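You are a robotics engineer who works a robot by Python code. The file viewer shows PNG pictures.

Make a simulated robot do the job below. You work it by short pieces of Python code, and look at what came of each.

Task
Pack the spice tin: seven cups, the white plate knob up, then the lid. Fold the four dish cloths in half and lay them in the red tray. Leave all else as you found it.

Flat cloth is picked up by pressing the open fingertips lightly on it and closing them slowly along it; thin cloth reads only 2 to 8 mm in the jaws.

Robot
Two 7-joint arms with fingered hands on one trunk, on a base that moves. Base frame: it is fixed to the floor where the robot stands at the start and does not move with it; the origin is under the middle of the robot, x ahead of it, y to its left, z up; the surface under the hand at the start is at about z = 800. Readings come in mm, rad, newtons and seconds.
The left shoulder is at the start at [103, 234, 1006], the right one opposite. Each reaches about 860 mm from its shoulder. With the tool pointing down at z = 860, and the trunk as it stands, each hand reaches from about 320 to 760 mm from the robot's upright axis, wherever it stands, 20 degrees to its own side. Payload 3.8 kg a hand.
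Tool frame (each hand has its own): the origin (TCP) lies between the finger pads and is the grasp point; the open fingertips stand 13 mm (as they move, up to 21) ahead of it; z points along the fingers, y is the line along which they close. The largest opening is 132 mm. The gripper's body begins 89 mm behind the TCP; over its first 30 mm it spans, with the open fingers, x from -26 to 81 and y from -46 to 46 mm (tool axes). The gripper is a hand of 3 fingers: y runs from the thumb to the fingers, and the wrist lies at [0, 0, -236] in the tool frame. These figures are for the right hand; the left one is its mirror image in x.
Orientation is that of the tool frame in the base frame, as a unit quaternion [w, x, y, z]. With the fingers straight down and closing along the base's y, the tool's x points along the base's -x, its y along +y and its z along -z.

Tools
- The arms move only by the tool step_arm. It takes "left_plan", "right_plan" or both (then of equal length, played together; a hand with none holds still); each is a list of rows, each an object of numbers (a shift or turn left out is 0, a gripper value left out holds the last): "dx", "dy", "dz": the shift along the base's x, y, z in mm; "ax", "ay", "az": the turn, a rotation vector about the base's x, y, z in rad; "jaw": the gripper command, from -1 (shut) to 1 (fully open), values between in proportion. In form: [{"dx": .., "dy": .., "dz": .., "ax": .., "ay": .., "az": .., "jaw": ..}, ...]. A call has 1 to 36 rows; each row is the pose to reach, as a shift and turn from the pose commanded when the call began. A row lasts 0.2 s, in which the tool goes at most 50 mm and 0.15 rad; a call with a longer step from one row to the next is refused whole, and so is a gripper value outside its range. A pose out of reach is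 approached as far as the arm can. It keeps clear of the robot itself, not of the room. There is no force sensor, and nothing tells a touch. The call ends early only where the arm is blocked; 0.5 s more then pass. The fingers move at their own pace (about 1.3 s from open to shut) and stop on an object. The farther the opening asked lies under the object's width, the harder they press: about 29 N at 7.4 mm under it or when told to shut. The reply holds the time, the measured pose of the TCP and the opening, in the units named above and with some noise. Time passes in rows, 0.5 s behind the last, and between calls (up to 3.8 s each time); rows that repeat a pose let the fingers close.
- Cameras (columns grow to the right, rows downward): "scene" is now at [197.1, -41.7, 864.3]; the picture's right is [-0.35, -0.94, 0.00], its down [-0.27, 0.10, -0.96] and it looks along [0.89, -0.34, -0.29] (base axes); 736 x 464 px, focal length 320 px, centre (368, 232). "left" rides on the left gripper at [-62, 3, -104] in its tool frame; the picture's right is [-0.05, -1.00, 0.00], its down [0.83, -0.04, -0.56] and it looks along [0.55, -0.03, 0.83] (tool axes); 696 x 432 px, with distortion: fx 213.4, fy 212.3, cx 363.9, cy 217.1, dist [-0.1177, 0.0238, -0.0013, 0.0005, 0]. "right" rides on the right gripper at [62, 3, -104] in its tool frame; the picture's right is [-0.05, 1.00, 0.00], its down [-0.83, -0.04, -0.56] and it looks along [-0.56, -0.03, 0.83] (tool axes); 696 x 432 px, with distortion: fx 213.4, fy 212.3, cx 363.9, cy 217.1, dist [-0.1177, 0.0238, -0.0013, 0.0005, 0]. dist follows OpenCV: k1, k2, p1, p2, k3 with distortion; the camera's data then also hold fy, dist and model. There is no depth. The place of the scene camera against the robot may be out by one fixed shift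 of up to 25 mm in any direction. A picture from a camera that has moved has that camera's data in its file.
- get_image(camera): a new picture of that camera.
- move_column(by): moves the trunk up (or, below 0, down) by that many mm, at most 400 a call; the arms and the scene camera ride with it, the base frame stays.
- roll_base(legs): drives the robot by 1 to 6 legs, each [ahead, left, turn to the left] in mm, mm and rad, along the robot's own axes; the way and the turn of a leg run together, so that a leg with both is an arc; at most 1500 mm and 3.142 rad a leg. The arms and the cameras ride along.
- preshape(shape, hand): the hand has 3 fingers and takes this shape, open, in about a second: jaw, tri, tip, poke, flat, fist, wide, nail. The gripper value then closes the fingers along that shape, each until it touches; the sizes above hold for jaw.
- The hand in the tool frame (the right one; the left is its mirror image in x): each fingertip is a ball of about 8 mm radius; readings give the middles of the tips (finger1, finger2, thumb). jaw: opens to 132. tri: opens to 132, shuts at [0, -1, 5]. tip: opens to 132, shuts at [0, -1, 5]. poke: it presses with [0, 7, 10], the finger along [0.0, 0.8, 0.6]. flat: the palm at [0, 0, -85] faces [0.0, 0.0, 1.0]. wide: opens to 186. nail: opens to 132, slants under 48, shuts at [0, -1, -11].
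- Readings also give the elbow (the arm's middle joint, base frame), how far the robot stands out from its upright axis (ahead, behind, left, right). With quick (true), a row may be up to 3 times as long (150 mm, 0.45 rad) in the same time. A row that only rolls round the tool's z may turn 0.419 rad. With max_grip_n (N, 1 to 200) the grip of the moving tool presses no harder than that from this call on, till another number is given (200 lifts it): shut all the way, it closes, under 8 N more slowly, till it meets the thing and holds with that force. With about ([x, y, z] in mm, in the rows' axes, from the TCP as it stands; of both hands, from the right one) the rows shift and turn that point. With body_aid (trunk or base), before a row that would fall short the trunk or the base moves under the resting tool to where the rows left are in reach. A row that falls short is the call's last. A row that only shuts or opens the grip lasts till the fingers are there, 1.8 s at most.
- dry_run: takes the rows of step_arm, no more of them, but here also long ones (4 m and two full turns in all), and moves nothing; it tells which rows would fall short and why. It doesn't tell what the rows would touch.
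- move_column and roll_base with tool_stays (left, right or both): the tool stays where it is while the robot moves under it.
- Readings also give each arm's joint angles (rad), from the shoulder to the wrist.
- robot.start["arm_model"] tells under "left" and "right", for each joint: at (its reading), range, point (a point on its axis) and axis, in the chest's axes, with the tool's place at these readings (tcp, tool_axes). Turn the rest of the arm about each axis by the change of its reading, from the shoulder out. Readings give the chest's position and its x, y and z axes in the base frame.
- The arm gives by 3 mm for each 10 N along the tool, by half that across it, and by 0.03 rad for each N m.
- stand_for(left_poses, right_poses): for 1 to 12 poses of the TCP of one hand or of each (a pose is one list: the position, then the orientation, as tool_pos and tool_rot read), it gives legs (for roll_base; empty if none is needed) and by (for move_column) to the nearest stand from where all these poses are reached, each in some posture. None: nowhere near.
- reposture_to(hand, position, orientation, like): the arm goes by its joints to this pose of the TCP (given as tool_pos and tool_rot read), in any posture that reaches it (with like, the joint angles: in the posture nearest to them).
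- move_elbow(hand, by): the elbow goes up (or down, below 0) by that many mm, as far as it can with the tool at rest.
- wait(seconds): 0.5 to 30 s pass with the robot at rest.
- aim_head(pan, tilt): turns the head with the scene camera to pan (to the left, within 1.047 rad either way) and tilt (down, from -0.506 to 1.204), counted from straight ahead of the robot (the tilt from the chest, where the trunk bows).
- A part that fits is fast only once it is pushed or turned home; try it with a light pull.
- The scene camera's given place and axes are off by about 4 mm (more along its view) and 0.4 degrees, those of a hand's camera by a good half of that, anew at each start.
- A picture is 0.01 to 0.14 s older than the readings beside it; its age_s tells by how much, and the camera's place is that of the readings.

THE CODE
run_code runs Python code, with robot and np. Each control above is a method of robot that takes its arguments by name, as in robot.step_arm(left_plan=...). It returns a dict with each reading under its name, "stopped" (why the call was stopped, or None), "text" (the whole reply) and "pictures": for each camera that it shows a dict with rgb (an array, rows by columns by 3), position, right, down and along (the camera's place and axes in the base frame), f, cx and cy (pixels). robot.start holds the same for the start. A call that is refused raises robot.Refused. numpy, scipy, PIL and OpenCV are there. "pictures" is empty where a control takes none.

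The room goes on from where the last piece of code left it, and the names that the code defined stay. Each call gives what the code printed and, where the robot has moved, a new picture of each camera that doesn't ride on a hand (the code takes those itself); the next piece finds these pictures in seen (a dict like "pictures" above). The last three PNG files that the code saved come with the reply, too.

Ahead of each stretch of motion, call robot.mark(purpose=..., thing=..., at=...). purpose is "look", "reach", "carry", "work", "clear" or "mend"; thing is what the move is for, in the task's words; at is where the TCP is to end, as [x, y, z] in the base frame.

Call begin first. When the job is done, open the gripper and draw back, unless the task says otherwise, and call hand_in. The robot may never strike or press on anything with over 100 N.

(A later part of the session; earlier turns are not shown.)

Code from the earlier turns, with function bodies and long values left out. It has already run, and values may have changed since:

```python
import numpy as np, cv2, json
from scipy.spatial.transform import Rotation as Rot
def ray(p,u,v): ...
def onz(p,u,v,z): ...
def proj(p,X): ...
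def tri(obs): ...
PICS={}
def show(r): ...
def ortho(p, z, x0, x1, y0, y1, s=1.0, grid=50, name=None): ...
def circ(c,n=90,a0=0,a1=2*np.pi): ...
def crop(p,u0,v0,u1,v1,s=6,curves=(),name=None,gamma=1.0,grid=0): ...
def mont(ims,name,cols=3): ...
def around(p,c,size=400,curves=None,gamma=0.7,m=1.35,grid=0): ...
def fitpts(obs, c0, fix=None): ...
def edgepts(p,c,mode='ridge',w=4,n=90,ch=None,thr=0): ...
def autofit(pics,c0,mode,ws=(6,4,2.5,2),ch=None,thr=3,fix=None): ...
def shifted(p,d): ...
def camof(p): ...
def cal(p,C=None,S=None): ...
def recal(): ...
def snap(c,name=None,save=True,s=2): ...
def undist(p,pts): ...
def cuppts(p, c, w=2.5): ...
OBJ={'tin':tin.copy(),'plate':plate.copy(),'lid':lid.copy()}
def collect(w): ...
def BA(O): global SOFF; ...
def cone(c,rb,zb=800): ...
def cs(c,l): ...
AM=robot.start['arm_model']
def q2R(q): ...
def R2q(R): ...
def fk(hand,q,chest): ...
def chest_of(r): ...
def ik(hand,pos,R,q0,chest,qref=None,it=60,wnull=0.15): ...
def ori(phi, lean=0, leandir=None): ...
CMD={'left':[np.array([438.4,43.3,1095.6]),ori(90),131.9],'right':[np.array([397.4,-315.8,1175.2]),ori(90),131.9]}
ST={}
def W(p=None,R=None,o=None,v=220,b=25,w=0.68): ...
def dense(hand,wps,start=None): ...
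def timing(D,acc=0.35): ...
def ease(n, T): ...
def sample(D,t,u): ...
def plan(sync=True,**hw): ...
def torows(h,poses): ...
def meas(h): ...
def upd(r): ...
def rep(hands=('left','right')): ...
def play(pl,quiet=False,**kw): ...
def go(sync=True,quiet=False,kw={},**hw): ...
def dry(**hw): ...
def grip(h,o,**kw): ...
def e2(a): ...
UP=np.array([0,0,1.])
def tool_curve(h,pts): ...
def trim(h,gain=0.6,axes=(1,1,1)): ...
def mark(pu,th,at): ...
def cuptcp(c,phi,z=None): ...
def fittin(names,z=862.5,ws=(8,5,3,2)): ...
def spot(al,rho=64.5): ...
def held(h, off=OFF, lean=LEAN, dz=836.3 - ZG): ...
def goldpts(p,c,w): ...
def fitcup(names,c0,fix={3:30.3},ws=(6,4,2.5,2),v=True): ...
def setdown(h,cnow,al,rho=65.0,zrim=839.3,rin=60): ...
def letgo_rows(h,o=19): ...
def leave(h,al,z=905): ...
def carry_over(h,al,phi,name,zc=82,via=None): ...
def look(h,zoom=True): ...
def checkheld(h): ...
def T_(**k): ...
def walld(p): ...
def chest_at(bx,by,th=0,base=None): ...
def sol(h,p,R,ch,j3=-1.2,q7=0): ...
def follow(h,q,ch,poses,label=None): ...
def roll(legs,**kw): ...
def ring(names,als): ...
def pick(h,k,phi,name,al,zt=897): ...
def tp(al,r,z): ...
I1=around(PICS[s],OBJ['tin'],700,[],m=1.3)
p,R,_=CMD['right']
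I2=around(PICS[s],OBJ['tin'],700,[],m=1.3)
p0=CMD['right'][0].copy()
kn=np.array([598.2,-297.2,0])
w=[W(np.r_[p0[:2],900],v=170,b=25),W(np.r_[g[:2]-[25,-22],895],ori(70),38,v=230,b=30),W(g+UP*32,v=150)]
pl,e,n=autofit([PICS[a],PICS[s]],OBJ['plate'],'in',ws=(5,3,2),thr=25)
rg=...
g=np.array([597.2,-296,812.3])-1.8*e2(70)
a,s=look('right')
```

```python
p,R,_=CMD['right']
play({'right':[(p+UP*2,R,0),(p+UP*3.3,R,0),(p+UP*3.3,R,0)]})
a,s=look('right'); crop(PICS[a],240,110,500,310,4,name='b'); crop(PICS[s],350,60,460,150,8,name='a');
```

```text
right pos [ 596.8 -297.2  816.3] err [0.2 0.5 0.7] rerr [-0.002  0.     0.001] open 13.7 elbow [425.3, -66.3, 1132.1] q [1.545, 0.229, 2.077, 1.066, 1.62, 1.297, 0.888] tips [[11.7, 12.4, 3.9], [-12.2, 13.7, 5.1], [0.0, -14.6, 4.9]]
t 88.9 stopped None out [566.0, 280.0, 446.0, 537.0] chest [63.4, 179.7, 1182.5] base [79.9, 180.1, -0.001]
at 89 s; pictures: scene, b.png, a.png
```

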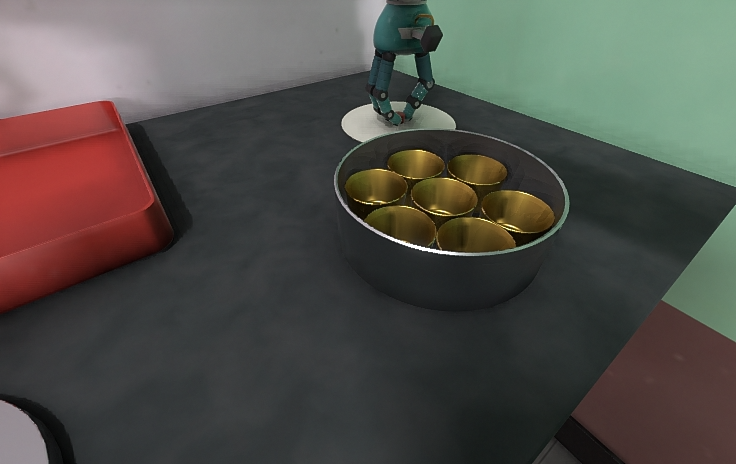

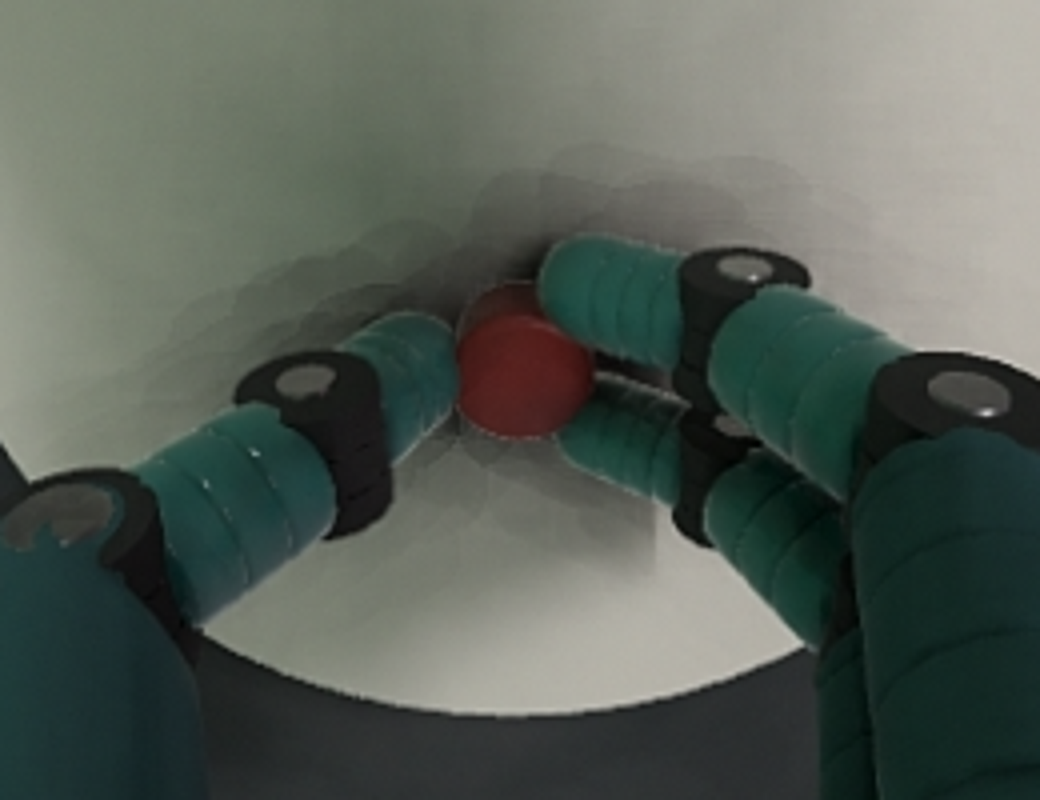

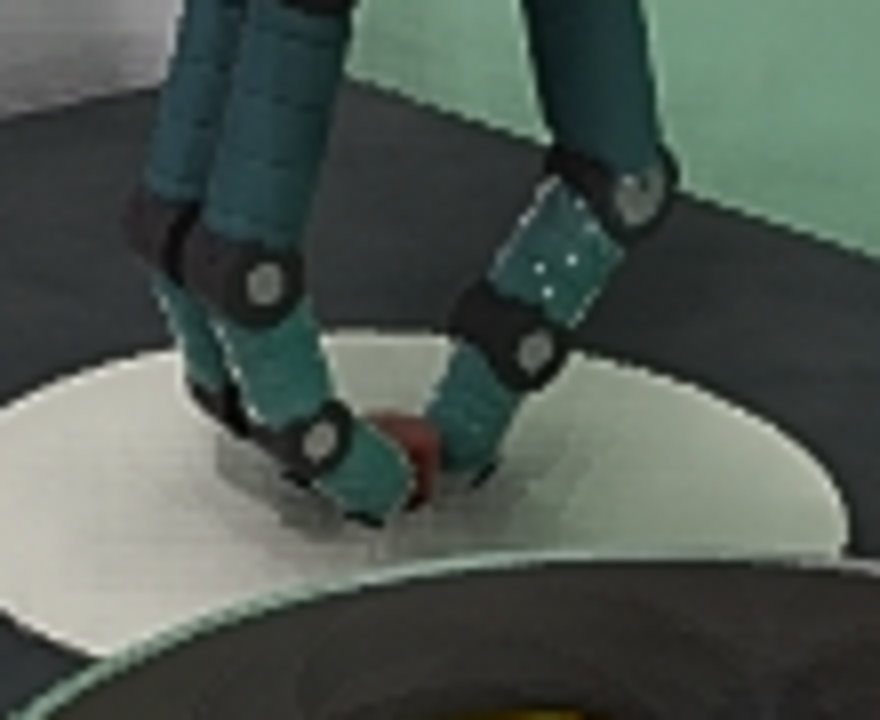

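```python
p0=CMD['right'][0].copy(); over=np.array([393.2,-114.2,893])-1.8*e2(70)
mark('carry','white plate',np.r_[over[:2],857])
go(right=[W(p0+UP*25,v=50)],quiet=True)
a,s=look('right'); print(ST['right_opening'],autofit([PICS[a]],[597,-296,825,94.3],'in',ws=(5,3,2),thr=25,fix={3:94.3}))
ok=ST['right_opening']>9
if ok:
    w=[W(np.r_[p0[:2],900],v=130,b=25),W(over,v=170)]; dry(right=w); go(right=w)
a,s=look('right')
pc=np.r_[meas('right')[0]+1.8*e2(70)-UP*16,94.3]
print(autofit([PICS[a]],pc,'in',ws=(5,3,2),thr=25,fix={3:94.3}),autofit([PICS[s]],pc,'in',ws=(5,3,2),thr=25,fix={3:94.3}))
mont([around(PICS[s],OBJ['tin'],700,[circ(pc),circ(OBJ['tin'])],m=1.3),around(PICS[a],pc,700,[circ(pc),circ(OBJ['tin'])],m=1.1)],'a',2)
```

```text
13.8 (array([ 599.4964, -294.1629,  824.872 ,   94.3   ]), np.float64(0.08085767732411762), [72])
11 rows: every row is in reach
right pos [ 392.8 -115.2  894.6] err [0.2 0.7 1.6] rerr [-0.    -0.002  0.001] open 13.3 elbow [341.2, 166.0, 1226.0] q [2.101, -0.412, 2.391, 2.321, 1.744, 1.265, 0.419] tips [[11.7, 12.4, 3.9], [-12.2, 13.7, 5.1], [0.0, -14.6, 4.9]]
t 92.7 stopped None out [538.0, 280.0, 446.0, 354.0] chest [64.3, 179.1, 1181.8] base [79.9, 180.1, -0.001]
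(array([ 393.8319, -111.3169,  877.0009,   94.3   ]), np.float64(0.11792498948605597), [72]) (array([ 393.2967, -111.3884,  875.9249,   94.3   ]), np.float64(0.34423763780227784), [79])
at 93 s; pictures: scene, a.png
```

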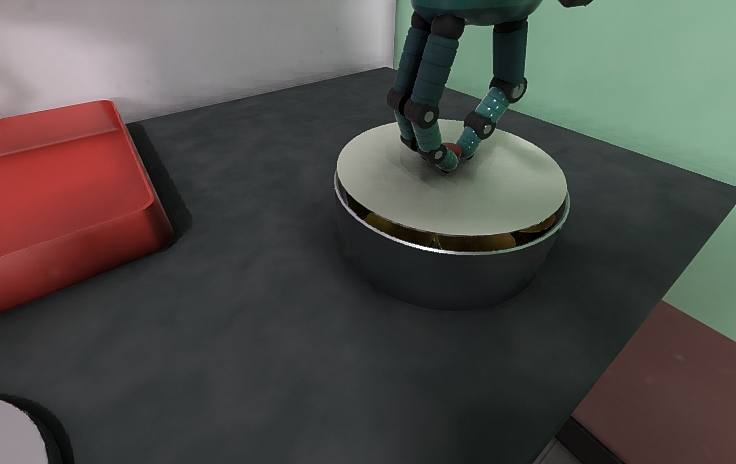

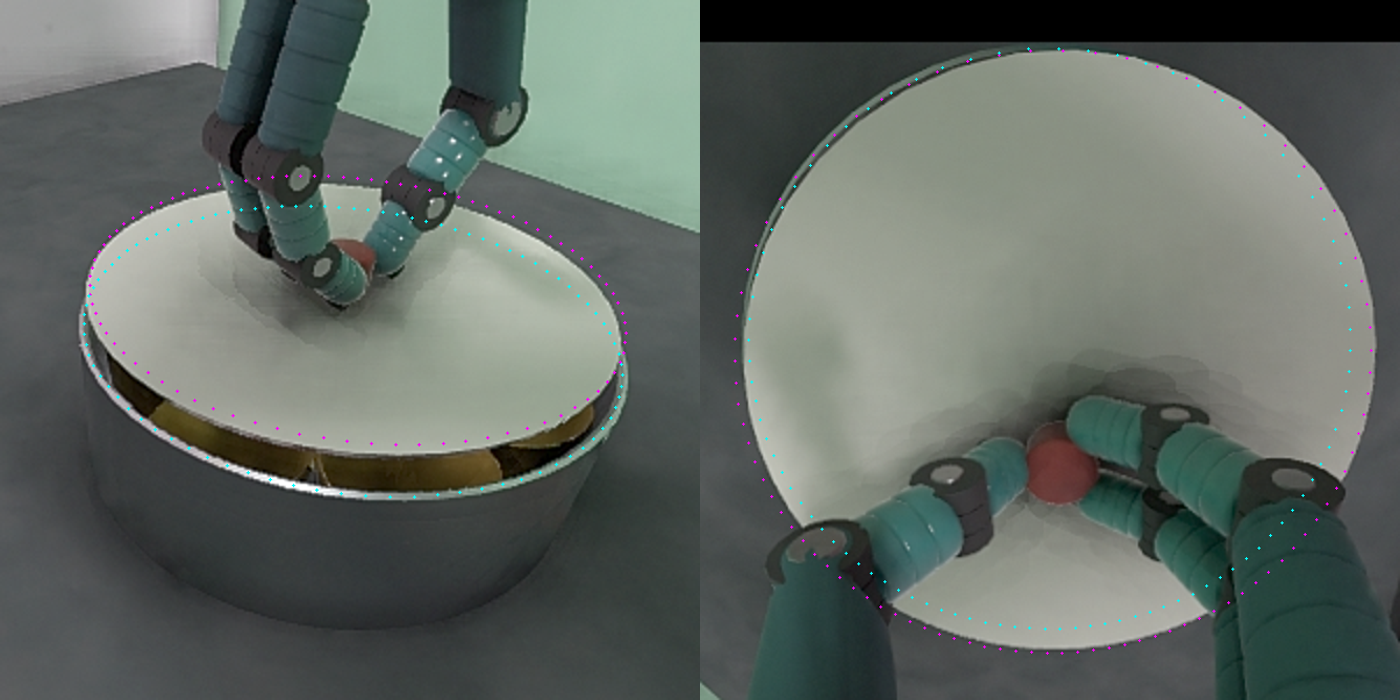

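```python
p0=CMD['right'][0].copy()
go(right=[W(p0+[-0.4,-2.6,-7],v=40,b=0),W(p0+[-0.4,-2.6,-35],v=45)])
a,s=look('right')
pc=np.array([393,-114,841.5,94.3])
print(autofit([PICS[a]],pc,'in',ws=(5,3,2),thr=25,fix={3:94.3})); t=fittin([s])
mont([around(PICS[s],OBJ['tin'],700,[circ(pc),circ(t)],m=1.3),around(PICS[a],pc,700,[circ(pc)],m=1.25)],'a',2)
```

```text
right pos [ 393.7 -118.1  860.6] err [1.5 0.4 2.6] rerr [0.    0.    0.001] open 14.0 elbow [352.3, 156.3, 1202.8] q [2.016, -0.408, 2.419, 2.279, 1.833, 1.232, 0.403] tips [[11.7, 12.4, 3.9], [-12.2, 13.7, 5.1], [0.0, -14.6, 4.9]]
t 94.0 stopped None out [537.0, 280.0, 447.0, 357.0] chest [63.9, 179.6, 1182.1] base [79.8, 180.1, -0.001]
(array([ 394.743 , -115.511 ,  844.5012,   94.3   ]), np.float64(0.06993909580182384), [24])
tin ['S29'] [ 392.5 -113.9  862.5   98.4] 0.21 [69]
at 94 s; pictures: scene, a.png
```

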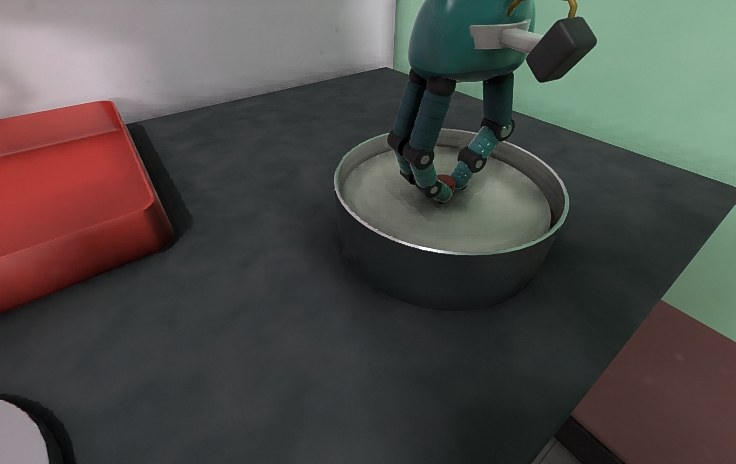

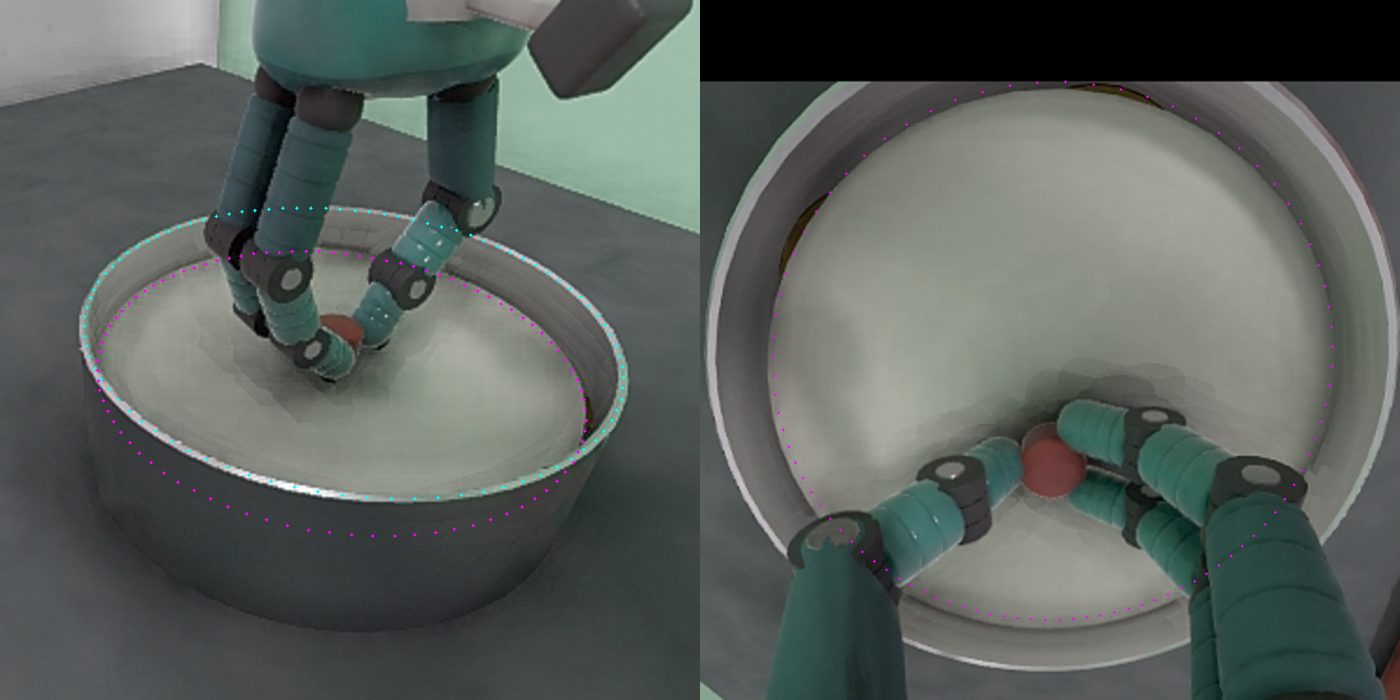

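```python
p0=CMD['right'][0].copy()
go(right=[W(p0-UP*3,v=30)],quiet=True)
mark('clear','white plate',p0+UP*90)
p,R,_=CMD['right']; play({'right':[(p,R,22),(p+UP*2,R,32),(p+UP*10,R,38),(p+UP*35,R,42),(p+UP*65+[10,0,0],R,46),(p+UP*90+[30,0,0],R,50),(p+UP*100+[45,0,0],R,50)]})
a,s=look('right')
pc=np.array([393,-114,841.5,94.3])
print(autofit([PICS[a]],pc,'in',ws=(5,3,2),thr=25,fix={3:94.3})); t=fittin([s])
mont([around(PICS[s],OBJ['tin'],700,[circ(pc),circ(t)],m=1.3),around(PICS[a],pc,700,[circ(pc)],m=1.25)],'a',2)
ch=chest_of(ST); qa=np.array(ST['right_joint angles'])
def segd(t,a,b):
    u=np.clip((t-a)@(b-a)/max(1e-9,(b-a)@(b-a)),0,1); return np.linalg.norm(t-a-u*(b-a))
def jpath(qa,qb,ch,v=False,h='right'):
    Ts=[fk(h,qa+u*(qb-qa),ch) for u in np.linspace(0,1,13)]; a,b=Ts[0][0],Ts[-1][0]
    if v:
        for t,R,p,_ in Ts: print('  ',t.round(),R[:,2].round(2),'elbow',p[3].round(),'wrist',p[5].round(),'wall',walld(t).round(),walld(p[3]).round())
    return max(segd(t[0],a,b) for t in Ts),min(t[0][2] for t in Ts),min(walld(t[0]) for t in Ts)
def flip(q):
    q=q.copy(); q[4]+=np.pi*(1 if q[4]<0 else -1); q[5]*=-1; q[6]+=np.pi*(1 if q[6]<0 else -1); return q
for phi in(60,120,180):
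    qb=sol('right',[434,302,930],ori(phi),ch,-1.2)[0]
    qf,e,er,el=ik('right',np.array([434,302,930.]),ori(phi),flip(qb),ch)
    print(phi,qb.round(2),np.round(jpath(qa,qb,ch)),qf.round(2),np.round(jpath(qa,qf,ch)))
jpath(qa,qf,ch,True)
```

```text
right pos [ 436.2 -120.9  956.7] err [-1.  -2.4  1.7] rerr [ 0.     0.002 -0.003] open 49.5 elbow [347.6, 156.1, 1263.2] q [2.187, -0.347, 2.265, 2.183, 1.515, 1.339, 0.567] tips [[11.4, 32.6, 5.3], [-11.5, 33.1, 5.4], [0.4, -33.5, 3.7]]
t 97.0 stopped None out [538.0, 280.0, 446.0, 370.0] chest [64.1, 179.3, 1182.3] base [79.9, 180.1, -0.001]
(array([ 394.6488, -113.388 ,  842.7101,   94.3   ]), np.float64(0.20337227094369548), [31])
tin ['S30'] [ 392.4 -113.9  862.5   98.4] 0.19 [79]
60 [ 1.58  0.2  -1.21  1.54 -1.72  1.63 -2.56] [623. 930. 172.] [ 1.58  0.2  -1.21  1.54  1.42 -1.63  0.58] [817. 930.  98.]
120 [ 1.58  0.2  -1.21  1.54 -1.72  1.64  2.67] [622. 930. 172.] [ 1.58  0.2  -1.21  1.54  1.42 -1.64 -0.47] [816. 930.  98.]
180 [ 1.58  0.2  -1.21  1.54 -1.72  1.64  1.63] [623. 930. 172.] [ 1.58  0.2  -1.21  1.54  1.42 -1.64 -1.52] [817. 930.  98.]
   [ 437. -121.  957.] [ 0.  0. -1.] elbow [ 345.  156. 1260.] wrist [ 437. -121. 1194.] wall 347.0 605.0
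   [ 485. -247. 1055.] [ 0.19 -0.42 -0.89] elbow [ 358.  140. 1263.] wrist [ 441. -147. 1265.] wall 229.0 592.0
   [ 495. -342. 1204.] [ 0.27 -0.78 -0.56] elbow [ 368.  125. 1264.] wrist [ 432. -157. 1338.] wall 138.0 579.0
   [ 466. -377. 1382.] [ 0.22 -0.97 -0.1 ] elbow [ 377.  112. 1263.] wrist [ 414. -148. 1407.] wall 98.0 567.0
   [ 410. -335. 1557.] [ 0.07 -0.92  0.38] elbow [ 385.  100. 1260.] wrist [ 393. -117. 1466.] wall 131.0 556.0
   [ 345. -216. 1692.] [-0.11 -0.63  0.77] elbow [ 391.   89. 1256.] wrist [ 372.  -67. 1510.] wall 238.0 546.0
   [ 292.  -39. 1758.] [-0.27 -0.16  0.95] elbow [ 398.   78. 1248.] wrist [ 357.   -1. 1534.] wall 404.0 537.0
   [ 267.  158. 1737.] [-0.35  0.35  0.87] elbow [ 403.   69. 1238.] wrist [ 350.   75. 1532.] wall 595.0 528.0
   [ 274.  334. 1631.] [-0.34  0.77  0.54] elbow [ 408.   59. 1225.] wrist [ 354.  151. 1504.] wall 769.0 519.0
   [ 307.  448. 1461.] [-0.25  0.97  0.05] elbow [ 413.   48. 1209.] wrist [ 367.  220. 1449.] wall 888.0 509.0
   [ 355.  479. 1261.] [-0.14  0.87 -0.47] elbow [ 417.   35. 1192.] wrist [ 387.  273. 1371.] wall 926.0 498.0
   [ 401.  424. 1072.] [-0.04  0.52 -0.85] elbow [ 420.   21. 1172.] wrist [ 411.  302. 1274.] wall 879.0 484.0
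   [434. 302. 930.] [ 0.  0. -1.] elbow [ 421.    4. 1151.] wrist [ 434.  302. 1166.] wall 764.0 467.0
at 97 s; pictures: scene, a.png
```

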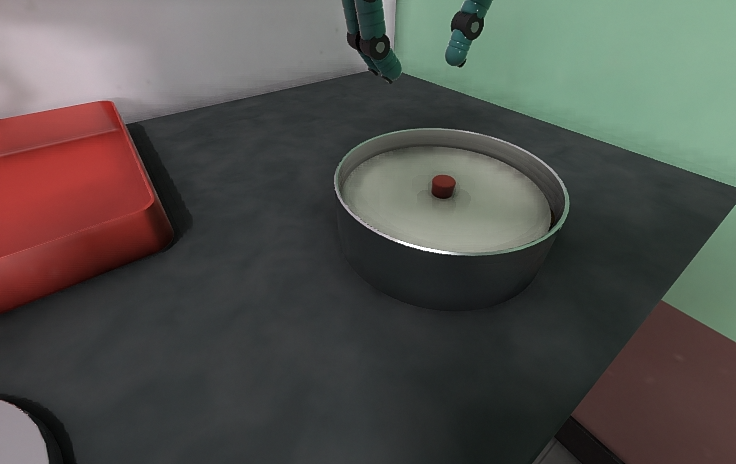

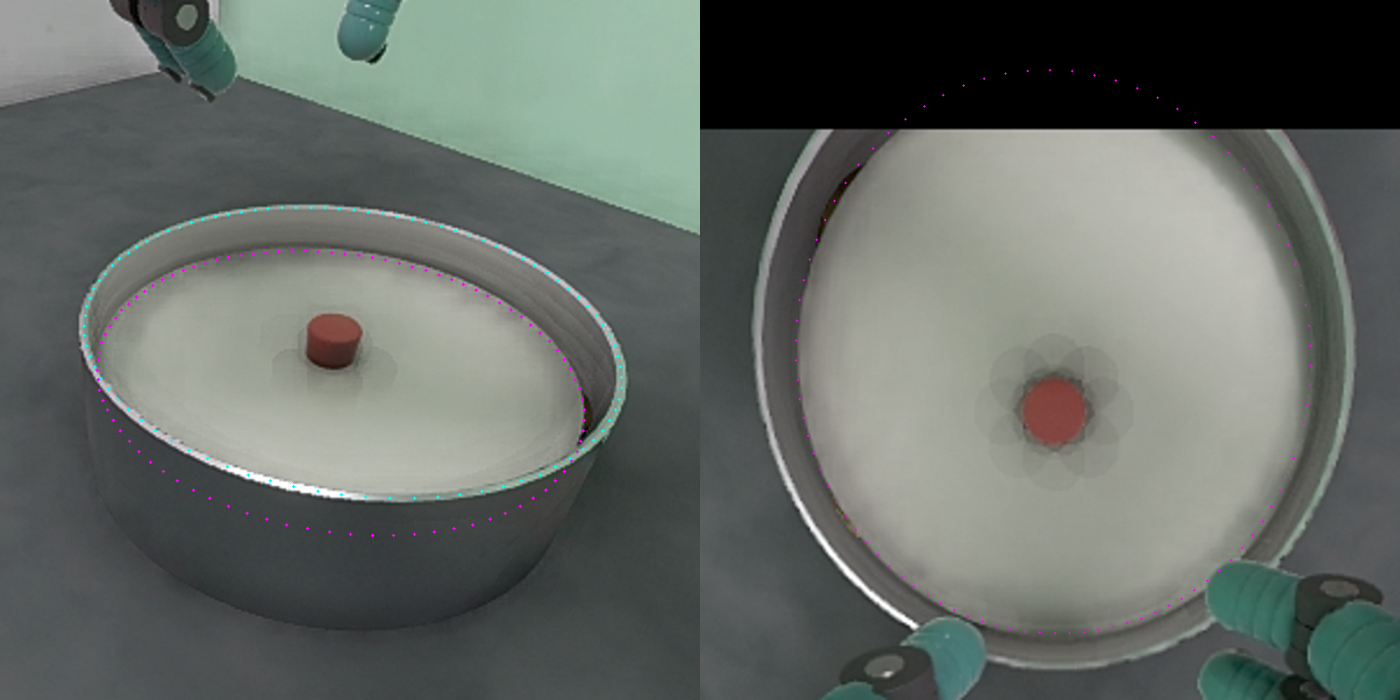

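```python
mark('clear','room for the lid',[540,560,970])
w=[W([540,560,970],ori(120),44)]; dry(left=w); go(left=w)
qb=sol('right',[434,302,950],ori(240),ch,-1.25)[0]; print(qb.round(2))
mark('reach','lid knob',[434,302,832])
try:
    r=robot.reposture_to(hand='right',position=[434,302,950],orientation=R2q(ori(240)),like=[float(x) for x in qb]); upd(r)
    CMD['right']=[np.array([434,302,950.]),ori(240),CMD['right'][2]]; rep(); print(r['text'][:300])
except robot.Refused as e: print('refused',e)
```

```text
6 rows: every row is in reach
left pos [539.1 561.5 967.8] err [-0.9  1.5 -2.2] rerr [ 0.007 -0.002  0.005] open 42.9 elbow [271.5, 691.4, 1221.5] q [1.3, 1.421, -1.141, 1.689, -1.484, 1.503, -0.478] tips [[-11.6, 29.9, 5.3], [12.0, 30.1, 5.0], [-0.3, -30.9, 3.9]]
t 99.1 stopped None out [537.0, 280.0, 584.0, 370.0] chest [64.1, 179.3, 1182.3] base [79.9, 180.1, -0.001]
[ 1.67  0.23 -1.25  1.54 -1.63  1.59  0.59]
refused it found no way there; nothing moved
at 99 s; pictures: scene
```

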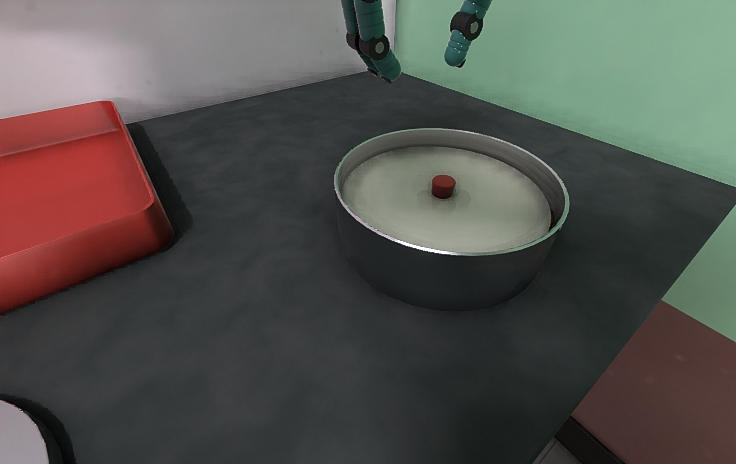

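```python
from scipy.optimize import minimize
RG=np.array(AM['right']['range']); ch=chest_of(ST); qa=np.array(ST['right_joint angles']); base=np.array(ST['robot x, y, heading'])
def fkfast(h,Q,chest):
    m=AM[h]; N=len(Q); R=np.tile(np.eye(3),(N,1,1)); t=np.zeros((N,3)); pts=[]
    for i in range(7):
        p=np.array(m['point'][i]); a=np.array(m['axis'][i]); a=a/np.linalg.norm(a)
        pts.append(R@p+t); K=np.array([[0,-a[2],a[1]],[a[2],0,-a[0]],[-a[1],a[0],0]]); th=(Q[:,i]-m['at'][i])[:,None,None]
        Ri=np.eye(3)+np.sin(th)*K+(1-np.cos(th))*K@K
        t=np.einsum('nij,nj->ni',R,p-Ri@p)+t; R=R@Ri
    cp,cA=chest; return (R@np.array(m['tcp'])+t)@np.array(cA)+cp, np.stack(pts,1)@np.array(cA)+cp
U=np.linspace(0,1,11)[:,None]
def legcost(q0_,q1_):
    T,Pp=fkfast('right',q0_+U*(q1_-q0_),ch); a,b=T[0],T[-1]; u=np.clip((T-a)@(b-a)/((b-a)@(b-a)+1e-6),0,1); dev=np.linalg.norm(T-a-u[:,None]*(b-a),axis=1).max()
    L=np.linalg.norm(np.diff(T,axis=0),axis=1).sum(); E=Pp[:,3]; Wr=Pp[:,5]; h=lambda x:np.maximum(x,0).max()
    allp=np.concatenate([T,E,Wr,(E+Wr)/2]); rel=allp-[base[0],base[1],0]
    pen=h(dev-175)+h(935-T[:,2])+h(min(a[2],b[2])-35-T[:,2])+h(950-E[:,2])+h(970-Wr[:,2])+h(150-walld(allp.T))+h(allp[:,0]-800)
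    pen+=h(np.where(rel[:,2]<1150,260-np.hypot(rel[:,0]-60,rel[:,1]*1.0),0))
    return L+150*np.abs(q1_-q0_).max()+20*pen,dev,pen,L
rs=np.random.RandomState(0); res=[]
for nm,qe in(('same',qb),('flip',ik('right',np.array([434,302,950.]),ori(120),flip(sol('right',[434,302,950],ori(120),ch,-1.25)[0]),ch)[0])):
    for k in range(6):
        x0=(qa+qe)/2+rs.randn(7)*.3; x0[0]=rs.uniform(.4,1.3); x0[5]=rs.uniform(-.5,.8)
        f=lambda x: legcost(qa,x)[0]+legcost(x,qe)[0]+1e4*np.maximum(0,np.maximum(RG[:,0]+.1-x,x-RG[:,1]+.1)).sum()
        o=minimize(f,x0,method='Nelder-Mead',options=dict(maxfev=1500,adaptive=True)); res.append((o.fun,nm,o.x,qe))
res.sort(key=lambda r:r[0])
for r_ in res[:6]: print(round(r_[0]),r_[1],r_[2].round(2),np.round(legcost(qa,r_[2])),np.round(legcost(r_[2],r_[3])))
_,nm,qm,qe=res[0]; jpath(qa,qm,ch,True); print(); jpath(qm,qe,ch,True)
```

```text
2145 same [ 2.38  0.01  0.66  2.41 -0.96  1.91  2.51] [1114.  175.    0.  743.] [1031.  175.    0.  744.]
2817 same [ 1.85  0.03  0.37  1.93 -0.02  1.91  0.17] [940. 175.   0. 656.] [1877.  204.   43.  779.]
4002 flip [ 2.55 -0.25  1.98  0.15  0.16  0.85 -1.61] [2083.  215.   40.  959.] [1918.  183.    8. 1269.]
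4215 same [ 2.47 -0.3   0.15  2.2   0.34  1.91  1.34] [983. 175.   0. 665.] [3232.  228.  104.  847.]
4467 flip [ 2.6  -0.    2.47  0.13 -0.08  0.62 -0.17] [2227.  221.   46.  995.] [2240.  190.   15. 1376.]
5593 flip [ 2.29  0.19  1.17  0.13  1.05  0.03 -0.3 ] [3247.  268.   93. 1084.] [2343.  221.   46. 1065.]
   [ 437. -120.  957.] [ 0.  0. -1.] elbow [ 345.  156. 1260.] wrist [ 437. -121. 1193.] wall 347.0 605.0
   [ 404. -152. 1002.] [-0.1  -0.06 -0.99] elbow [ 348.  149. 1273.] wrist [ 427. -137. 1237.] wall 311.0 599.0
   [ 365. -176. 1049.] [-0.2  -0.11 -0.97] elbow [ 349.  143. 1286.] wrist [ 411. -149. 1279.] wall 281.0 593.0
   [ 319. -190. 1095.] [-0.3  -0.13 -0.94] elbow [ 350.  137. 1298.] wrist [ 390. -159. 1318.] wall 259.0 587.0
   [ 270. -193. 1140.] [-0.4  -0.12 -0.91] elbow [ 350.  131. 1311.] wrist [ 365. -165. 1355.] wall 248.0 581.0
   [ 220. -185. 1183.] [-0.49 -0.08 -0.87] elbow [ 349.  125. 1323.] wrist [ 336. -167. 1388.] wall 249.0 575.0
   [ 171. -164. 1221.] [-0.56  0.   -0.83] elbow [ 347.  119. 1334.] wrist [ 304. -165. 1416.] wall 261.0 569.0
   [ 126. -134. 1255.] [-0.61  0.11 -0.78] elbow [ 345.  114. 1346.] wrist [ 270. -160. 1440.] wall 285.0 564.0
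   [  88.  -94. 1283.] [-0.62  0.24 -0.74] elbow [ 342.  109. 1356.] wrist [ 235. -151. 1459.] wall 318.0 558.0
   [  58.  -48. 1308.] [-0.6   0.39 -0.7 ] elbow [ 339.  104. 1367.] wrist [ 201. -139. 1473.] wall 358.0 553.0
   [  38.    2. 1328.] [-0.54  0.53 -0.65] elbow [ 335.   99. 1376.] wrist [ 167. -124. 1482.] wall 404.0 548.0
   [  28.   52. 1347.] [-0.45  0.67 -0.59] elbow [ 331.   95. 1386.] wrist [ 135. -106. 1486.] wall 452.0 542.0
   [  27.  100. 1363.] [-0.33  0.79 -0.52] elbow [ 328.   90. 1394.] wrist [ 105.  -87. 1486.] wall 499.0 538.0

   [  27.  100. 1363.] [-0.33  0.79 -0.52] elbow [ 328.   90. 1394.] wrist [ 105.  -87. 1486.] wall 499.0 538.0
   [  34.  127. 1371.] [-0.3   0.76 -0.58] elbow [ 340.   85. 1382.] wrist [ 105.  -52. 1507.] wall 528.0 534.0
   [  47.  161. 1374.] [-0.27  0.73 -0.63] elbow [ 351.   80. 1370.] wrist [ 111.  -11. 1523.] wall 562.0 531.0
   [  66.  198. 1371.] [-0.25  0.69 -0.68] elbow [ 362.   75. 1356.] wrist [ 124.   34. 1532.] wall 602.0 528.0
   [  92.  237. 1361.] [-0.22  0.65 -0.72] elbow [ 373.   69. 1340.] wrist [ 144.   83. 1532.] wall 645.0 524.0
   [ 125.  276. 1341.] [-0.19  0.61 -0.77] elbow [ 383.   63. 1324.] wrist [ 171.  131. 1523.] wall 688.0 520.0
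   [ 165.  311. 1311.] [-0.16  0.56 -0.81] elbow [ 392.   57. 1306.] wrist [ 203.  178. 1503.] wall 729.0 515.0
   [ 210.  339. 1271.] [-0.13  0.5  -0.85] elbow [ 401.   50. 1287.] wrist [ 241.  220. 1473.] wall 764.0 509.0
   [ 257.  358. 1220.] [-0.1   0.43 -0.9 ] elbow [ 408.   42. 1267.] wrist [ 281.  256. 1432.] wall 791.0 503.0
   [ 306.  365. 1161.] [-0.07  0.35 -0.94] elbow [ 414.   34. 1246.] wrist [ 322.  284. 1382.] wall 806.0 495.0
   [ 353.  359. 1094.] [-0.04  0.25 -0.97] elbow [ 419.   24. 1225.] wrist [ 363.  301. 1323.] wall 807.0 487.0
   [ 396.  338. 1023.] [-0.02  0.13 -0.99] elbow [ 423.   14. 1203.] wrist [ 401.  307. 1257.] wall 793.0 478.0
   [434. 302. 950.] [ 0.  0. -1.] elbow [ 424.    3. 1181.] wrist [ 434.  302. 1186.] wall 764.0 467.0
at 99 s; pictures: none, as the robot has not moved
```

```python
def legcost(q0_,q1_):
    T,Pp=fkfast('right',q0_+U*(q1_-q0_),ch); a,b=T[0],T[-1]; u=np.clip((T-a)@(b-a)/((b-a)@(b-a)+1e-6),0,1); dev=np.linalg.norm(T-a-u[:,None]*(b-a),axis=1).max()
    L=np.linalg.norm(np.diff(T,axis=0),axis=1).sum(); E=Pp[:,3]; Wr=Pp[:,5]; h=lambda x:np.maximum(x,0).max()
    allp=np.concatenate([T,E,Wr,(E+Wr)/2]); rel=allp-[base[0],base[1],0]
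    pen=h(dev-175)+h(935-T[:,2])+h(min(a[2],b[2])-35-T[:,2])+h(965-E[:,2])+h(970-Wr[:,2])+h(150-walld(allp.T))+h(allp[:,0]-800)
    pen+=h(np.where(rel[:,2]<1150,260-np.hypot(rel[:,0]-60,rel[:,1]*1.0),0))+h(380-T[:,0])
    return L+150*np.abs(q1_-q0_).max()+20*pen,dev,pen,L
qe=ik('right',np.array([434,302,950.]),ori(120),flip(sol('right',[434,302,950],ori(120),ch,-1.25)[0]),ch)[0]
lim=lambda x:1e4*np.maximum(0,np.maximum(RG[:,0]+.1-x,x-RG[:,1]+.1)).sum()
res=[]
for k in range(8):
    x0=np.array([0.9,0.1,0.4,1.5,0.5,-1.3,0])+rs.randn(7)*.3
    f=lambda x: legcost(qa,x)[0]+legcost(x,qe)[0]+lim(x)
    o=minimize(f,x0,method='Nelder-Mead',options=dict(maxfev=1500,adaptive=True)); res.append((o.fun,o.x))
res.sort(key=lambda r:r[0])
for r_ in res[:5]: print(round(r_[0]),r_[1].round(2),np.round(legcost(qa,r_[1])),np.round(legcost(r_[1],qe)))
qm=res[0][1]; jpath(qa,qm,ch,True); print(); jpath(qm,qe,ch,True)
res3=[]
for k in range(5):
    x0=np.r_[[1.2,-0.1,1.2,1.7,0.8,-0.6,0.2],[0.9,0.3,-0.2,1.5,0.3,-1.5,0]]+rs.randn(14)*.2
    f=lambda x: legcost(qa,x[:7])[0]+legcost(x[:7],x[7:])[0]+legcost(x[7:],qe)[0]+lim(x[:7])+lim(x[7:])
    o=minimize(f,x0,method='Nelder-Mead',options=dict(maxfev=3000,adaptive=True)); res3.append((o.fun,o.x))
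res3.sort(key=lambda r:r[0])
for r_ in res3[:4]: x=r_[1]; print(round(r_[0]),x.round(2),np.round(legcost(qa,x[:7])),np.round(legcost(x[:7],x[7:])),np.round(legcost(x[7:],qe)))
```

```text
3912 [ 2.5  -0.23  2.37  0.2  -0.33  0.99 -0.46] [1160.  175.    0.  863.] [2752.  217.   42. 1376.]
3986 [ 2.46 -0.3   1.83  0.14  0.18  0.86  2.9 ] [2174.  219.   44.  950.] [1812.  180.    5. 1217.]
5312 [ 2.43  0.16  1.9   0.14 -0.83  0.09 -0.68] [3667.  285.  110. 1120.] [1645.  175.    0. 1173.]
5329 [ 2.64 -0.    1.57  0.14  1.56  0.42  0.19] [3558.  281.  106. 1139.] [1771.  177.    2. 1303.]
5664 [ 2.73 -0.05  2.35  0.68  0.21 -0.47 -0.24] [3810.  294.  119. 1159.] [1854.  175.    0. 1311.]
   [ 437. -120.  957.] [ 0.  0. -1.] elbow [ 345.  156. 1260.] wrist [ 437. -121. 1193.] wall 347.0 605.0
   [ 467. -118.  971.] [-0.06 -0.07 -1.  ] elbow [ 343.  156. 1268.] wrist [ 482. -101. 1206.] wall 354.0 605.0
   [ 501. -116.  991.] [-0.1  -0.17 -0.98] elbow [ 341.  156. 1276.] wrist [ 523.  -75. 1222.] wall 361.0 604.0
   [ 539. -114. 1018.] [-0.09 -0.3  -0.95] elbow [ 339.  155. 1284.] wrist [ 559.  -43. 1243.] wall 370.0 604.0
   [ 580. -107. 1054.] [-0.03 -0.43 -0.9 ] elbow [ 337.  155. 1292.] wrist [ 588.   -6. 1267.] wall 383.0 603.0
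   [ 624.  -95. 1097.] [ 0.07 -0.55 -0.83] elbow [ 334.  155. 1300.] wrist [ 608.   36. 1293.] wall 402.0 602.0
   [ 667.  -73. 1149.] [ 0.2  -0.65 -0.73] elbow [ 331.  155. 1308.] wrist [ 620.   81. 1322.] wall 430.0 602.0
   [ 706.  -42. 1208.] [ 0.35 -0.72 -0.6 ] elbow [ 328.  154. 1316.] wrist [ 624.  127. 1351.] wall 467.0 601.0
   [ 737.   -0. 1275.] [ 0.51 -0.74 -0.45] elbow [ 324.  154. 1323.] wrist [ 617.  174. 1381.] wall 514.0 600.0
   [ 756.   52. 1347.] [ 0.65 -0.71 -0.26] elbow [ 321.  153. 1331.] wrist [ 602.  220. 1410.] wall 568.0 599.0
   [ 759.  113. 1422.] [ 0.77 -0.64 -0.06] elbow [ 317.  153. 1338.] wrist [ 577.  263. 1437.] wall 628.0 598.0
   [ 742.  179. 1496.] [ 0.84 -0.52  0.15] elbow [ 313.  152. 1346.] wrist [ 544.  303. 1461.] wall 691.0 597.0
   [ 705.  247. 1566.] [ 0.85 -0.38  0.35] elbow [ 309.  152. 1353.] wrist [ 504.  338. 1482.] wall 753.0 595.0

   [ 705.  247. 1566.] [ 0.85 -0.38  0.35] elbow [ 309.  152. 1353.] wrist [ 504.  338. 1482.] wall 753.0 595.0
   [ 745.  193. 1589.] [ 0.82 -0.36  0.44] elbow [ 324.  135. 1352.] wrist [ 551.  278. 1485.] wall 706.0 582.0
   [ 765.  142. 1623.] [ 0.78 -0.32  0.53] elbow [ 338.  120. 1350.] wrist [ 580.  217. 1497.] wall 658.0 569.0
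   [ 762.  106. 1666.] [ 0.73 -0.24  0.64] elbow [ 350.  106. 1345.] wrist [ 589.  163. 1516.] wall 622.0 557.0
   [ 739.   99. 1712.] [ 0.67 -0.11  0.73] elbow [ 361.   95. 1338.] wrist [ 581.  124. 1539.] wall 612.0 547.0
   [ 702.  129. 1747.] [0.6  0.09 0.79] elbow [ 371.   84. 1328.] wrist [ 560.  107. 1559.] wall 635.0 538.0
   [ 659.  197. 1753.] [0.53 0.35 0.77] elbow [ 381.   75. 1316.] wrist [ 534.  114. 1570.] wall 695.0 531.0
   [ 618.  290. 1713.] [0.47 0.62 0.63] elbow [ 391.   66. 1300.] wrist [ 508.  143. 1564.] wall 781.0 523.0
   [ 583.  387. 1617.] [0.41 0.84 0.34] elbow [ 400.   57. 1282.] wrist [ 486.  188. 1536.] wall 871.0 516.0
   [ 555.  457. 1467.] [ 0.36  0.93 -0.06] elbow [ 408.   47. 1260.] wrist [ 470.  237. 1482.] wall 935.0 507.0
   [ 525.  472. 1283.] [ 0.28  0.82 -0.51] elbow [ 416.   35. 1235.] wrist [ 459.  279. 1402.] wall 946.0 497.0
   [ 486.  418. 1097.] [ 0.16  0.49 -0.86] elbow [ 421.   20. 1209.] wrist [ 449.  304. 1301.] wall 886.0 483.0
   [434. 302. 950.] [ 0. -0. -1.] elbow [ 424.    3. 1181.] wrist [ 434.  302. 1186.] wall 764.0 467.0
2282 [ 1.14 -0.07  1.24  0.93  2.39 -1.2  -0.03  0.92  0.04 -0.26  1.81  0.92 -1.9   0.02] [1048.  174.    0.  667.] [906. 174.   0. 681.] [328.  58.   0. 179.]
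2322 [ 1.7  -0.3   1.65  1.48  0.54 -0.24  0.16  0.88  0.15 -0.01  2.02  0.38 -1.9   0.02] [858. 172.   0. 621.] [869. 171.   0. 619.] [596. 103.   0. 410.]
2344 [ 1.57 -0.25  1.5   1.35  0.79 -0.04  0.42  0.89  0.07 -0.02  1.95 -0.01 -1.54  0.07] [802. 157.   0. 595.] [765. 167.   0. 536.] [777. 152.   0. 548.]
2405 [ 1.68 -0.3   1.4   1.4   1.68 -0.29 -0.07  0.85  0.23 -0.05  1.95  0.31 -0.83  0.14] [926. 171.   0. 681.] [684. 128.   0. 467.] [795. 165.   0. 615.]
at 99 s; pictures: none, as the robot has not moved
```

```python
x=res3[2][1]; qm1,qm2=x[:7],x[7:]
for a_,b_ in((qa,qm1),(qm1,qm2),(qm2,qe)): print(np.round(jpath(a_,b_,ch,True)))
```

```text
[ 437. -120.  957.] [ 0.  0. -1.] elbow [ 345.  156. 1260.] wrist [ 437. -121. 1193.] wall 347.0 605.0
   [ 452. -165.  963.] [-0.01 -0.17 -0.99] elbow [ 352.  150. 1250.] wrist [ 455. -126. 1196.] wall 305.0 600.0
   [ 469. -209.  976.] [-0.01 -0.33 -0.94] elbow [ 359.  143. 1240.] wrist [ 472. -130. 1199.] wall 265.0 595.0
   [ 489. -249.  995.] [-0.   -0.49 -0.87] elbow [ 365.  137. 1229.] wrist [ 489. -134. 1201.] wall 228.0 590.0
   [ 512. -285. 1019.] [ 0.03 -0.63 -0.78] elbow [ 371.  131. 1218.] wrist [ 506. -136. 1203.] wall 197.0 584.0
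   [ 539. -314. 1049.] [ 0.07 -0.75 -0.66] elbow [ 375.  124. 1206.] wrist [ 522. -136. 1204.] wall 172.0 579.0
   [ 569. -335. 1080.] [ 0.13 -0.84 -0.52] elbow [ 380.  118. 1194.] wrist [ 539. -135. 1203.] wall 156.0 573.0
   [ 604. -346. 1113.] [ 0.21 -0.9  -0.37] elbow [ 383.  111. 1182.] wrist [ 554. -133. 1202.] wall 150.0 567.0
   [ 641. -348. 1145.] [ 0.3  -0.93 -0.23] elbow [ 386.  105. 1170.] wrist [ 570. -129. 1199.] wall 155.0 561.0
   [ 680. -339. 1173.] [ 0.41 -0.91 -0.09] elbow [ 388.   98. 1157.] wrist [ 585. -124. 1194.] wall 170.0 555.0
   [ 721. -319. 1195.] [ 0.52 -0.85  0.04] elbow [ 389.   92. 1145.] wrist [ 599. -117. 1186.] wall 196.0 549.0
   [ 761. -290. 1209.] [ 0.63 -0.76  0.13] elbow [ 390.   85. 1132.] wrist [ 612. -109. 1177.] wall 231.0 543.0
   [ 800. -252. 1213.] [ 0.74 -0.64  0.2 ] elbow [ 390.   79. 1119.] wrist [ 625. -100. 1165.] wall 275.0 536.0
[157. 957. 150.]
   [ 800. -252. 1213.] [ 0.74 -0.64  0.2 ] elbow [ 390.   79. 1119.] wrist [ 625. -100. 1165.] wall 275.0 536.0
   [ 796. -245. 1262.] [ 0.77 -0.55  0.34] elbow [ 392.   68. 1108.] wrist [ 615. -116. 1183.] wall 281.0 526.0
   [ 793. -227. 1301.] [ 0.8  -0.43  0.43] elbow [ 392.   57. 1096.] wrist [ 605. -126. 1200.] wall 299.0 515.0
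   [ 790. -198. 1329.] [ 0.83 -0.29  0.48] elbow [ 392.   46. 1083.] wrist [ 594. -129. 1216.] wall 326.0 505.0
   [ 788. -164. 1344.] [ 0.87 -0.15  0.48] elbow [ 390.   36. 1071.] wrist [ 583. -127. 1231.] wall 360.0 494.0
   [ 785. -126. 1346.] [ 0.9  -0.03  0.43] elbow [ 388.   26. 1058.] wrist [ 573. -120. 1243.] wall 397.0 483.0
   [ 782.  -87. 1335.] [0.93 0.08 0.35] elbow [ 384.   16. 1045.] wrist [ 562. -107. 1252.] wall 435.0 473.0
   [ 777.  -51. 1314.] [0.96 0.17 0.24] elbow [ 379.    6. 1032.] wrist [ 551.  -90. 1257.] wall 470.0 463.0
   [ 770.  -18. 1284.] [0.97 0.22 0.11] elbow [ 373.   -4. 1018.] wrist [ 541.  -70. 1257.] wall 501.0 452.0
   [ 759.   10. 1247.] [ 0.97  0.24 -0.03] elbow [ 366.  -13. 1005.] wrist [ 529.  -47. 1253.] wall 526.0 442.0
   [ 743.   32. 1206.] [ 0.96  0.23 -0.17] elbow [358. -23. 992.] wrist [ 517.  -22. 1245.] wall 546.0 431.0
   [ 723.   48. 1161.] [ 0.93  0.19 -0.3 ] elbow [348. -32. 978.] wrist [ 502.    3. 1232.] wall 559.0 420.0
   [ 699.   59. 1116.] [ 0.9   0.13 -0.42] elbow [337. -41. 965.] wrist [ 486.   28. 1215.] wall 565.0 409.0
[ 167. 1116.  275.]
   [ 699.   59. 1116.] [ 0.9   0.13 -0.42] elbow [337. -41. 965.] wrist [ 486.   28. 1215.] wall 565.0 409.0
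   [ 687.  130. 1128.] [ 0.86  0.28 -0.43] elbow [351. -37. 981.] wrist [ 484.   64. 1229.] wall 634.0 416.0
   [ 667.  195. 1131.] [ 0.79  0.4  -0.46] elbow [364. -33. 998.] wrist [ 479.  100. 1239.] wall 695.0 422.0
   [ 639.  251. 1127.] [ 0.71  0.5  -0.5 ] elbow [ 375.  -29. 1015.] wrist [ 472.  133. 1246.] wall 745.0 428.0
   [ 608.  296. 1116.] [ 0.61  0.55 -0.57] elbow [ 385.  -24. 1032.] wrist [ 464.  165. 1250.] wall 785.0 433.0
   [ 575.  329. 1098.] [ 0.51  0.57 -0.64] elbow [ 394.  -20. 1050.] wrist [ 454.  194. 1250.] wall 813.0 439.0
   [ 543.  352. 1076.] [ 0.41  0.56 -0.72] elbow [ 401.  -16. 1068.] wrist [ 446.  220. 1246.] wall 830.0 444.0
   [ 514.  364. 1052.] [ 0.32  0.51 -0.8 ] elbow [ 408.  -12. 1087.] wrist [ 438.  243. 1240.] wall 837.0 449.0
   [ 489.  365. 1027.] [ 0.24  0.44 -0.87] elbow [ 413.   -9. 1105.] wrist [ 432.  262. 1231.] wall 835.0 453.0
   [ 468.  358. 1002.] [ 0.17  0.34 -0.92] elbow [ 418.   -5. 1124.] wrist [ 428.  277. 1221.] wall 825.0 458.0
   [453. 344. 981.] [ 0.11  0.23 -0.97] elbow [ 421.   -2. 1143.] wrist [ 427.  289. 1209.] wall 808.0 461.0
   [441. 325. 963.] [ 0.05  0.12 -0.99] elbow [ 423.    1. 1162.] wrist [ 429.  298. 1197.] wall 787.0 464.0
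   [434. 302. 950.] [ 0. -0. -1.] elbow [ 424.    3. 1181.] wrist [ 434.  302. 1186.] wall 764.0 467.0
[152. 950. 565.]
at 99 s; pictures: none, as the robot has not moved
```

```python
def repost(h,q,pose=None):
    t,R,_,_=fk(h,q,chest_of(ST)); R=Rot.from_matrix(R)
    if pose: t,R=np.array(pose[0],float),pose[1]
    r=robot.reposture_to(hand=h,position=[float(x) for x in t],orientation=R2q(R),like=[float(x) for x in q]); upd(r)
    CMD[h]=[t,R,CMD[h][2]]; rep([h]); d=np.abs(np.array(ST[h+'_joint angles'])-q).max(); print('dq',d.round(2))
    if r['stopped'] or d>0.6: raise RuntimeError(r['text'][:200])
mark('reach','lid knob',[434,302,832])
qe=ik('right',np.array([434,302,910.]),ori(120),qe,ch)[0]
repost('right',qm1); repost('right',qm2); repost('right',qe,([434,302,910],ori(120)))
a,s=look('right'); crop(PICS[a],0,0,696,432,2,[circ(OBJ['lid'])],name='b');
```

```text
right pos [ 799.6 -252.2 1213.7] err [-0.2 -0.7  0.5] rerr [-0.004  0.004 -0.002] open 50.1 elbow [368.3, -236.9, 1250.9] q [1.709, 1.038, -1.742, 1.353, 0.01, -1.386, -1.888] tips [[11.4, 32.6, 5.3], [-11.5, 33.1, 5.4], [0.4, -33.5, 3.7]]
t 106.9 stopped None out [748.0, 280.0, 584.0, 492.0] chest [63.9, 179.3, 1182.4] base [79.9, 180.1, -0.001]
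dq 3.24
Traceback (most recent call last):
  File "code50", line 10, in <module>
    repost('right',qm1); repost('right',qm2); repost('right',qe,([434,302,910],ori(120)))
    ~~~~~~^^^^^^^^^^^^^
  File "code50", line 7, in repost
    if r['stopped'] or d>0.6: raise RuntimeError(r['text'][:200])
                              ^^^^^^^^^^^^^^^^^^^^^^^^^^^^^^^^^^^
RuntimeError: clock: 106.9
left_tool_pos: [539.0, 561.7, 967.9]
left_tool_rot: [0.002, -0.261, 0.965, 0.003]
left_opening: 42.9
left_shape: jaw
left_fingertips: [[-11.6, 29.9, 5.3], [12.0, 30.1, 5.0], [-0.3, -30.9,
at 107 s; pictures: scene
```

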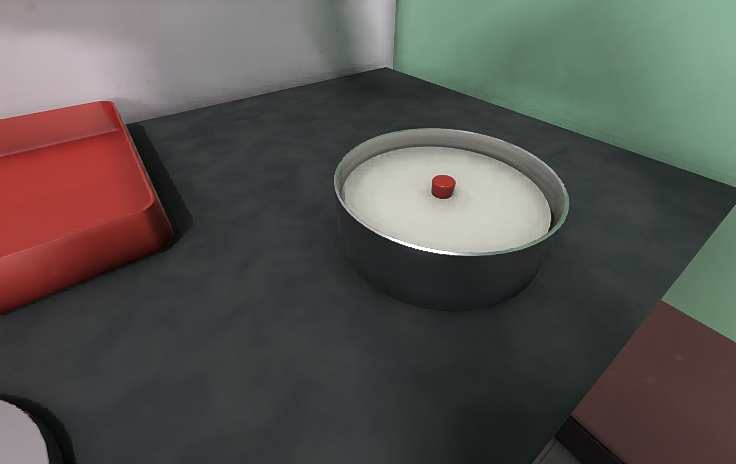

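```python
ch=chest_of(ST)
def sim(h,wps,every=3):
    q=np.array(ST[h+'_joint angles']);ch=chest_of(ST); pl=plan(**{h:wps})[h]
    for i,(p,R,o) in enumerate(pl):
        q,e,er,el=ik(h,p,R,q,ch)
        if i%every==0 or i==len(pl)-1: print(i,p.round(),q.round(2),round(e,1),el.round(),'wall',walld(el).round())
for phi in(120,150,180):
    print(phi,np.degrees((CMD['right'][1].inv()*ori(phi)).magnitude()))
w=[W([470,240,960],ori(150),52,b=40),W([434,302,868],v=200)]
dry(right=w); sim('right',w)
```

```text
120 113.36982872465778
150 104.66372393124955
180 101.70980017136911
19 rows: every row is in reach
0 [ 787. -232. 1203.] [ 1.72  1.04 -1.71  1.43  0.09 -1.46 -1.91] 0.0 [ 372. -233. 1256.] wall 225.0
3 [ 721. -134. 1153.] [ 1.74  0.95 -1.55  1.66  0.46 -1.78 -1.91] 0.0 [ 388. -206. 1259.] wall 254.0
6 [ 656.  -37. 1103.] [ 1.7   0.78 -1.34  1.71  0.79 -2.   -1.75] 0.0 [ 410. -162. 1241.] wall 301.0
9 [ 590.   61. 1052.] [ 1.72  0.63 -1.28  1.68  1.17 -1.99 -1.46] 0.0 [ 423. -116. 1236.] wall 349.0
12 [ 525.  158. 1002.] [ 1.62  0.47 -1.14  1.64  1.34 -1.92 -1.24] 0.0 [ 430.  -78. 1191.] wall 388.0
15 [465. 250. 944.] [ 1.48  0.32 -1.09  1.61  1.37 -1.75 -1.09] 0.0 [ 424.  -43. 1133.] wall 422.0
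18 [434. 302. 868.] [ 1.41  0.14 -1.21  1.49  1.24 -1.64 -1.04] 0.0 [ 408.    4. 1095.] wall 466.0
at 107 s; pictures: scene
```

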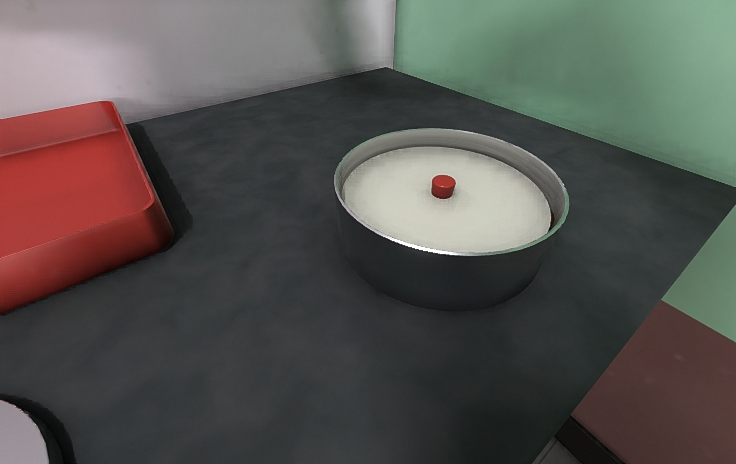

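```python
go(right=w)
a,s=look('right')
l,e,n=autofit([PICS[a]],OBJ['lid'],'in',ws=(8,5,3,2),thr=25,fix={3:104}); print(l,e,n)
k,e,n=autofit([PICS[a]],[l[0],l[1],833,15],'out',ws=(5,3,2),thr=15,fix={3:15}); print(k,e,n)
crop(PICS[a],0,0,696,432,2,[circ(l)]+cs(l,[(l[2]+23,15),(l[2]+13,15),(l[2],8)]),name='b');
```

```text
right pos [433.1 304.2 867.6] err [-0.9  2.2 -0.4] rerr [-0.005  0.004  0.   ] open 51.3 elbow [420.8, 14.5, 1167.4] q [1.663, 0.192, -1.489, 1.482, 1.518, -1.36, -0.991] tips [[12.3, 33.9, 5.1], [-11.8, 33.6, 4.9], [0.7, -35.0, 4.7]]
t 111.1 stopped None out [537.0, 280.0, 584.0, 311.0] chest [64.3, 179.4, 1182.1] base [79.9, 180.1, -0.001]
[431.598  301.4254 811.8486 104.    ] 0.16856479351380346 [68]
[429.955  299.033  840.7472  15.    ] 0.06778677193815942 [60]
at 111 s; pictures: scene, b.png
```

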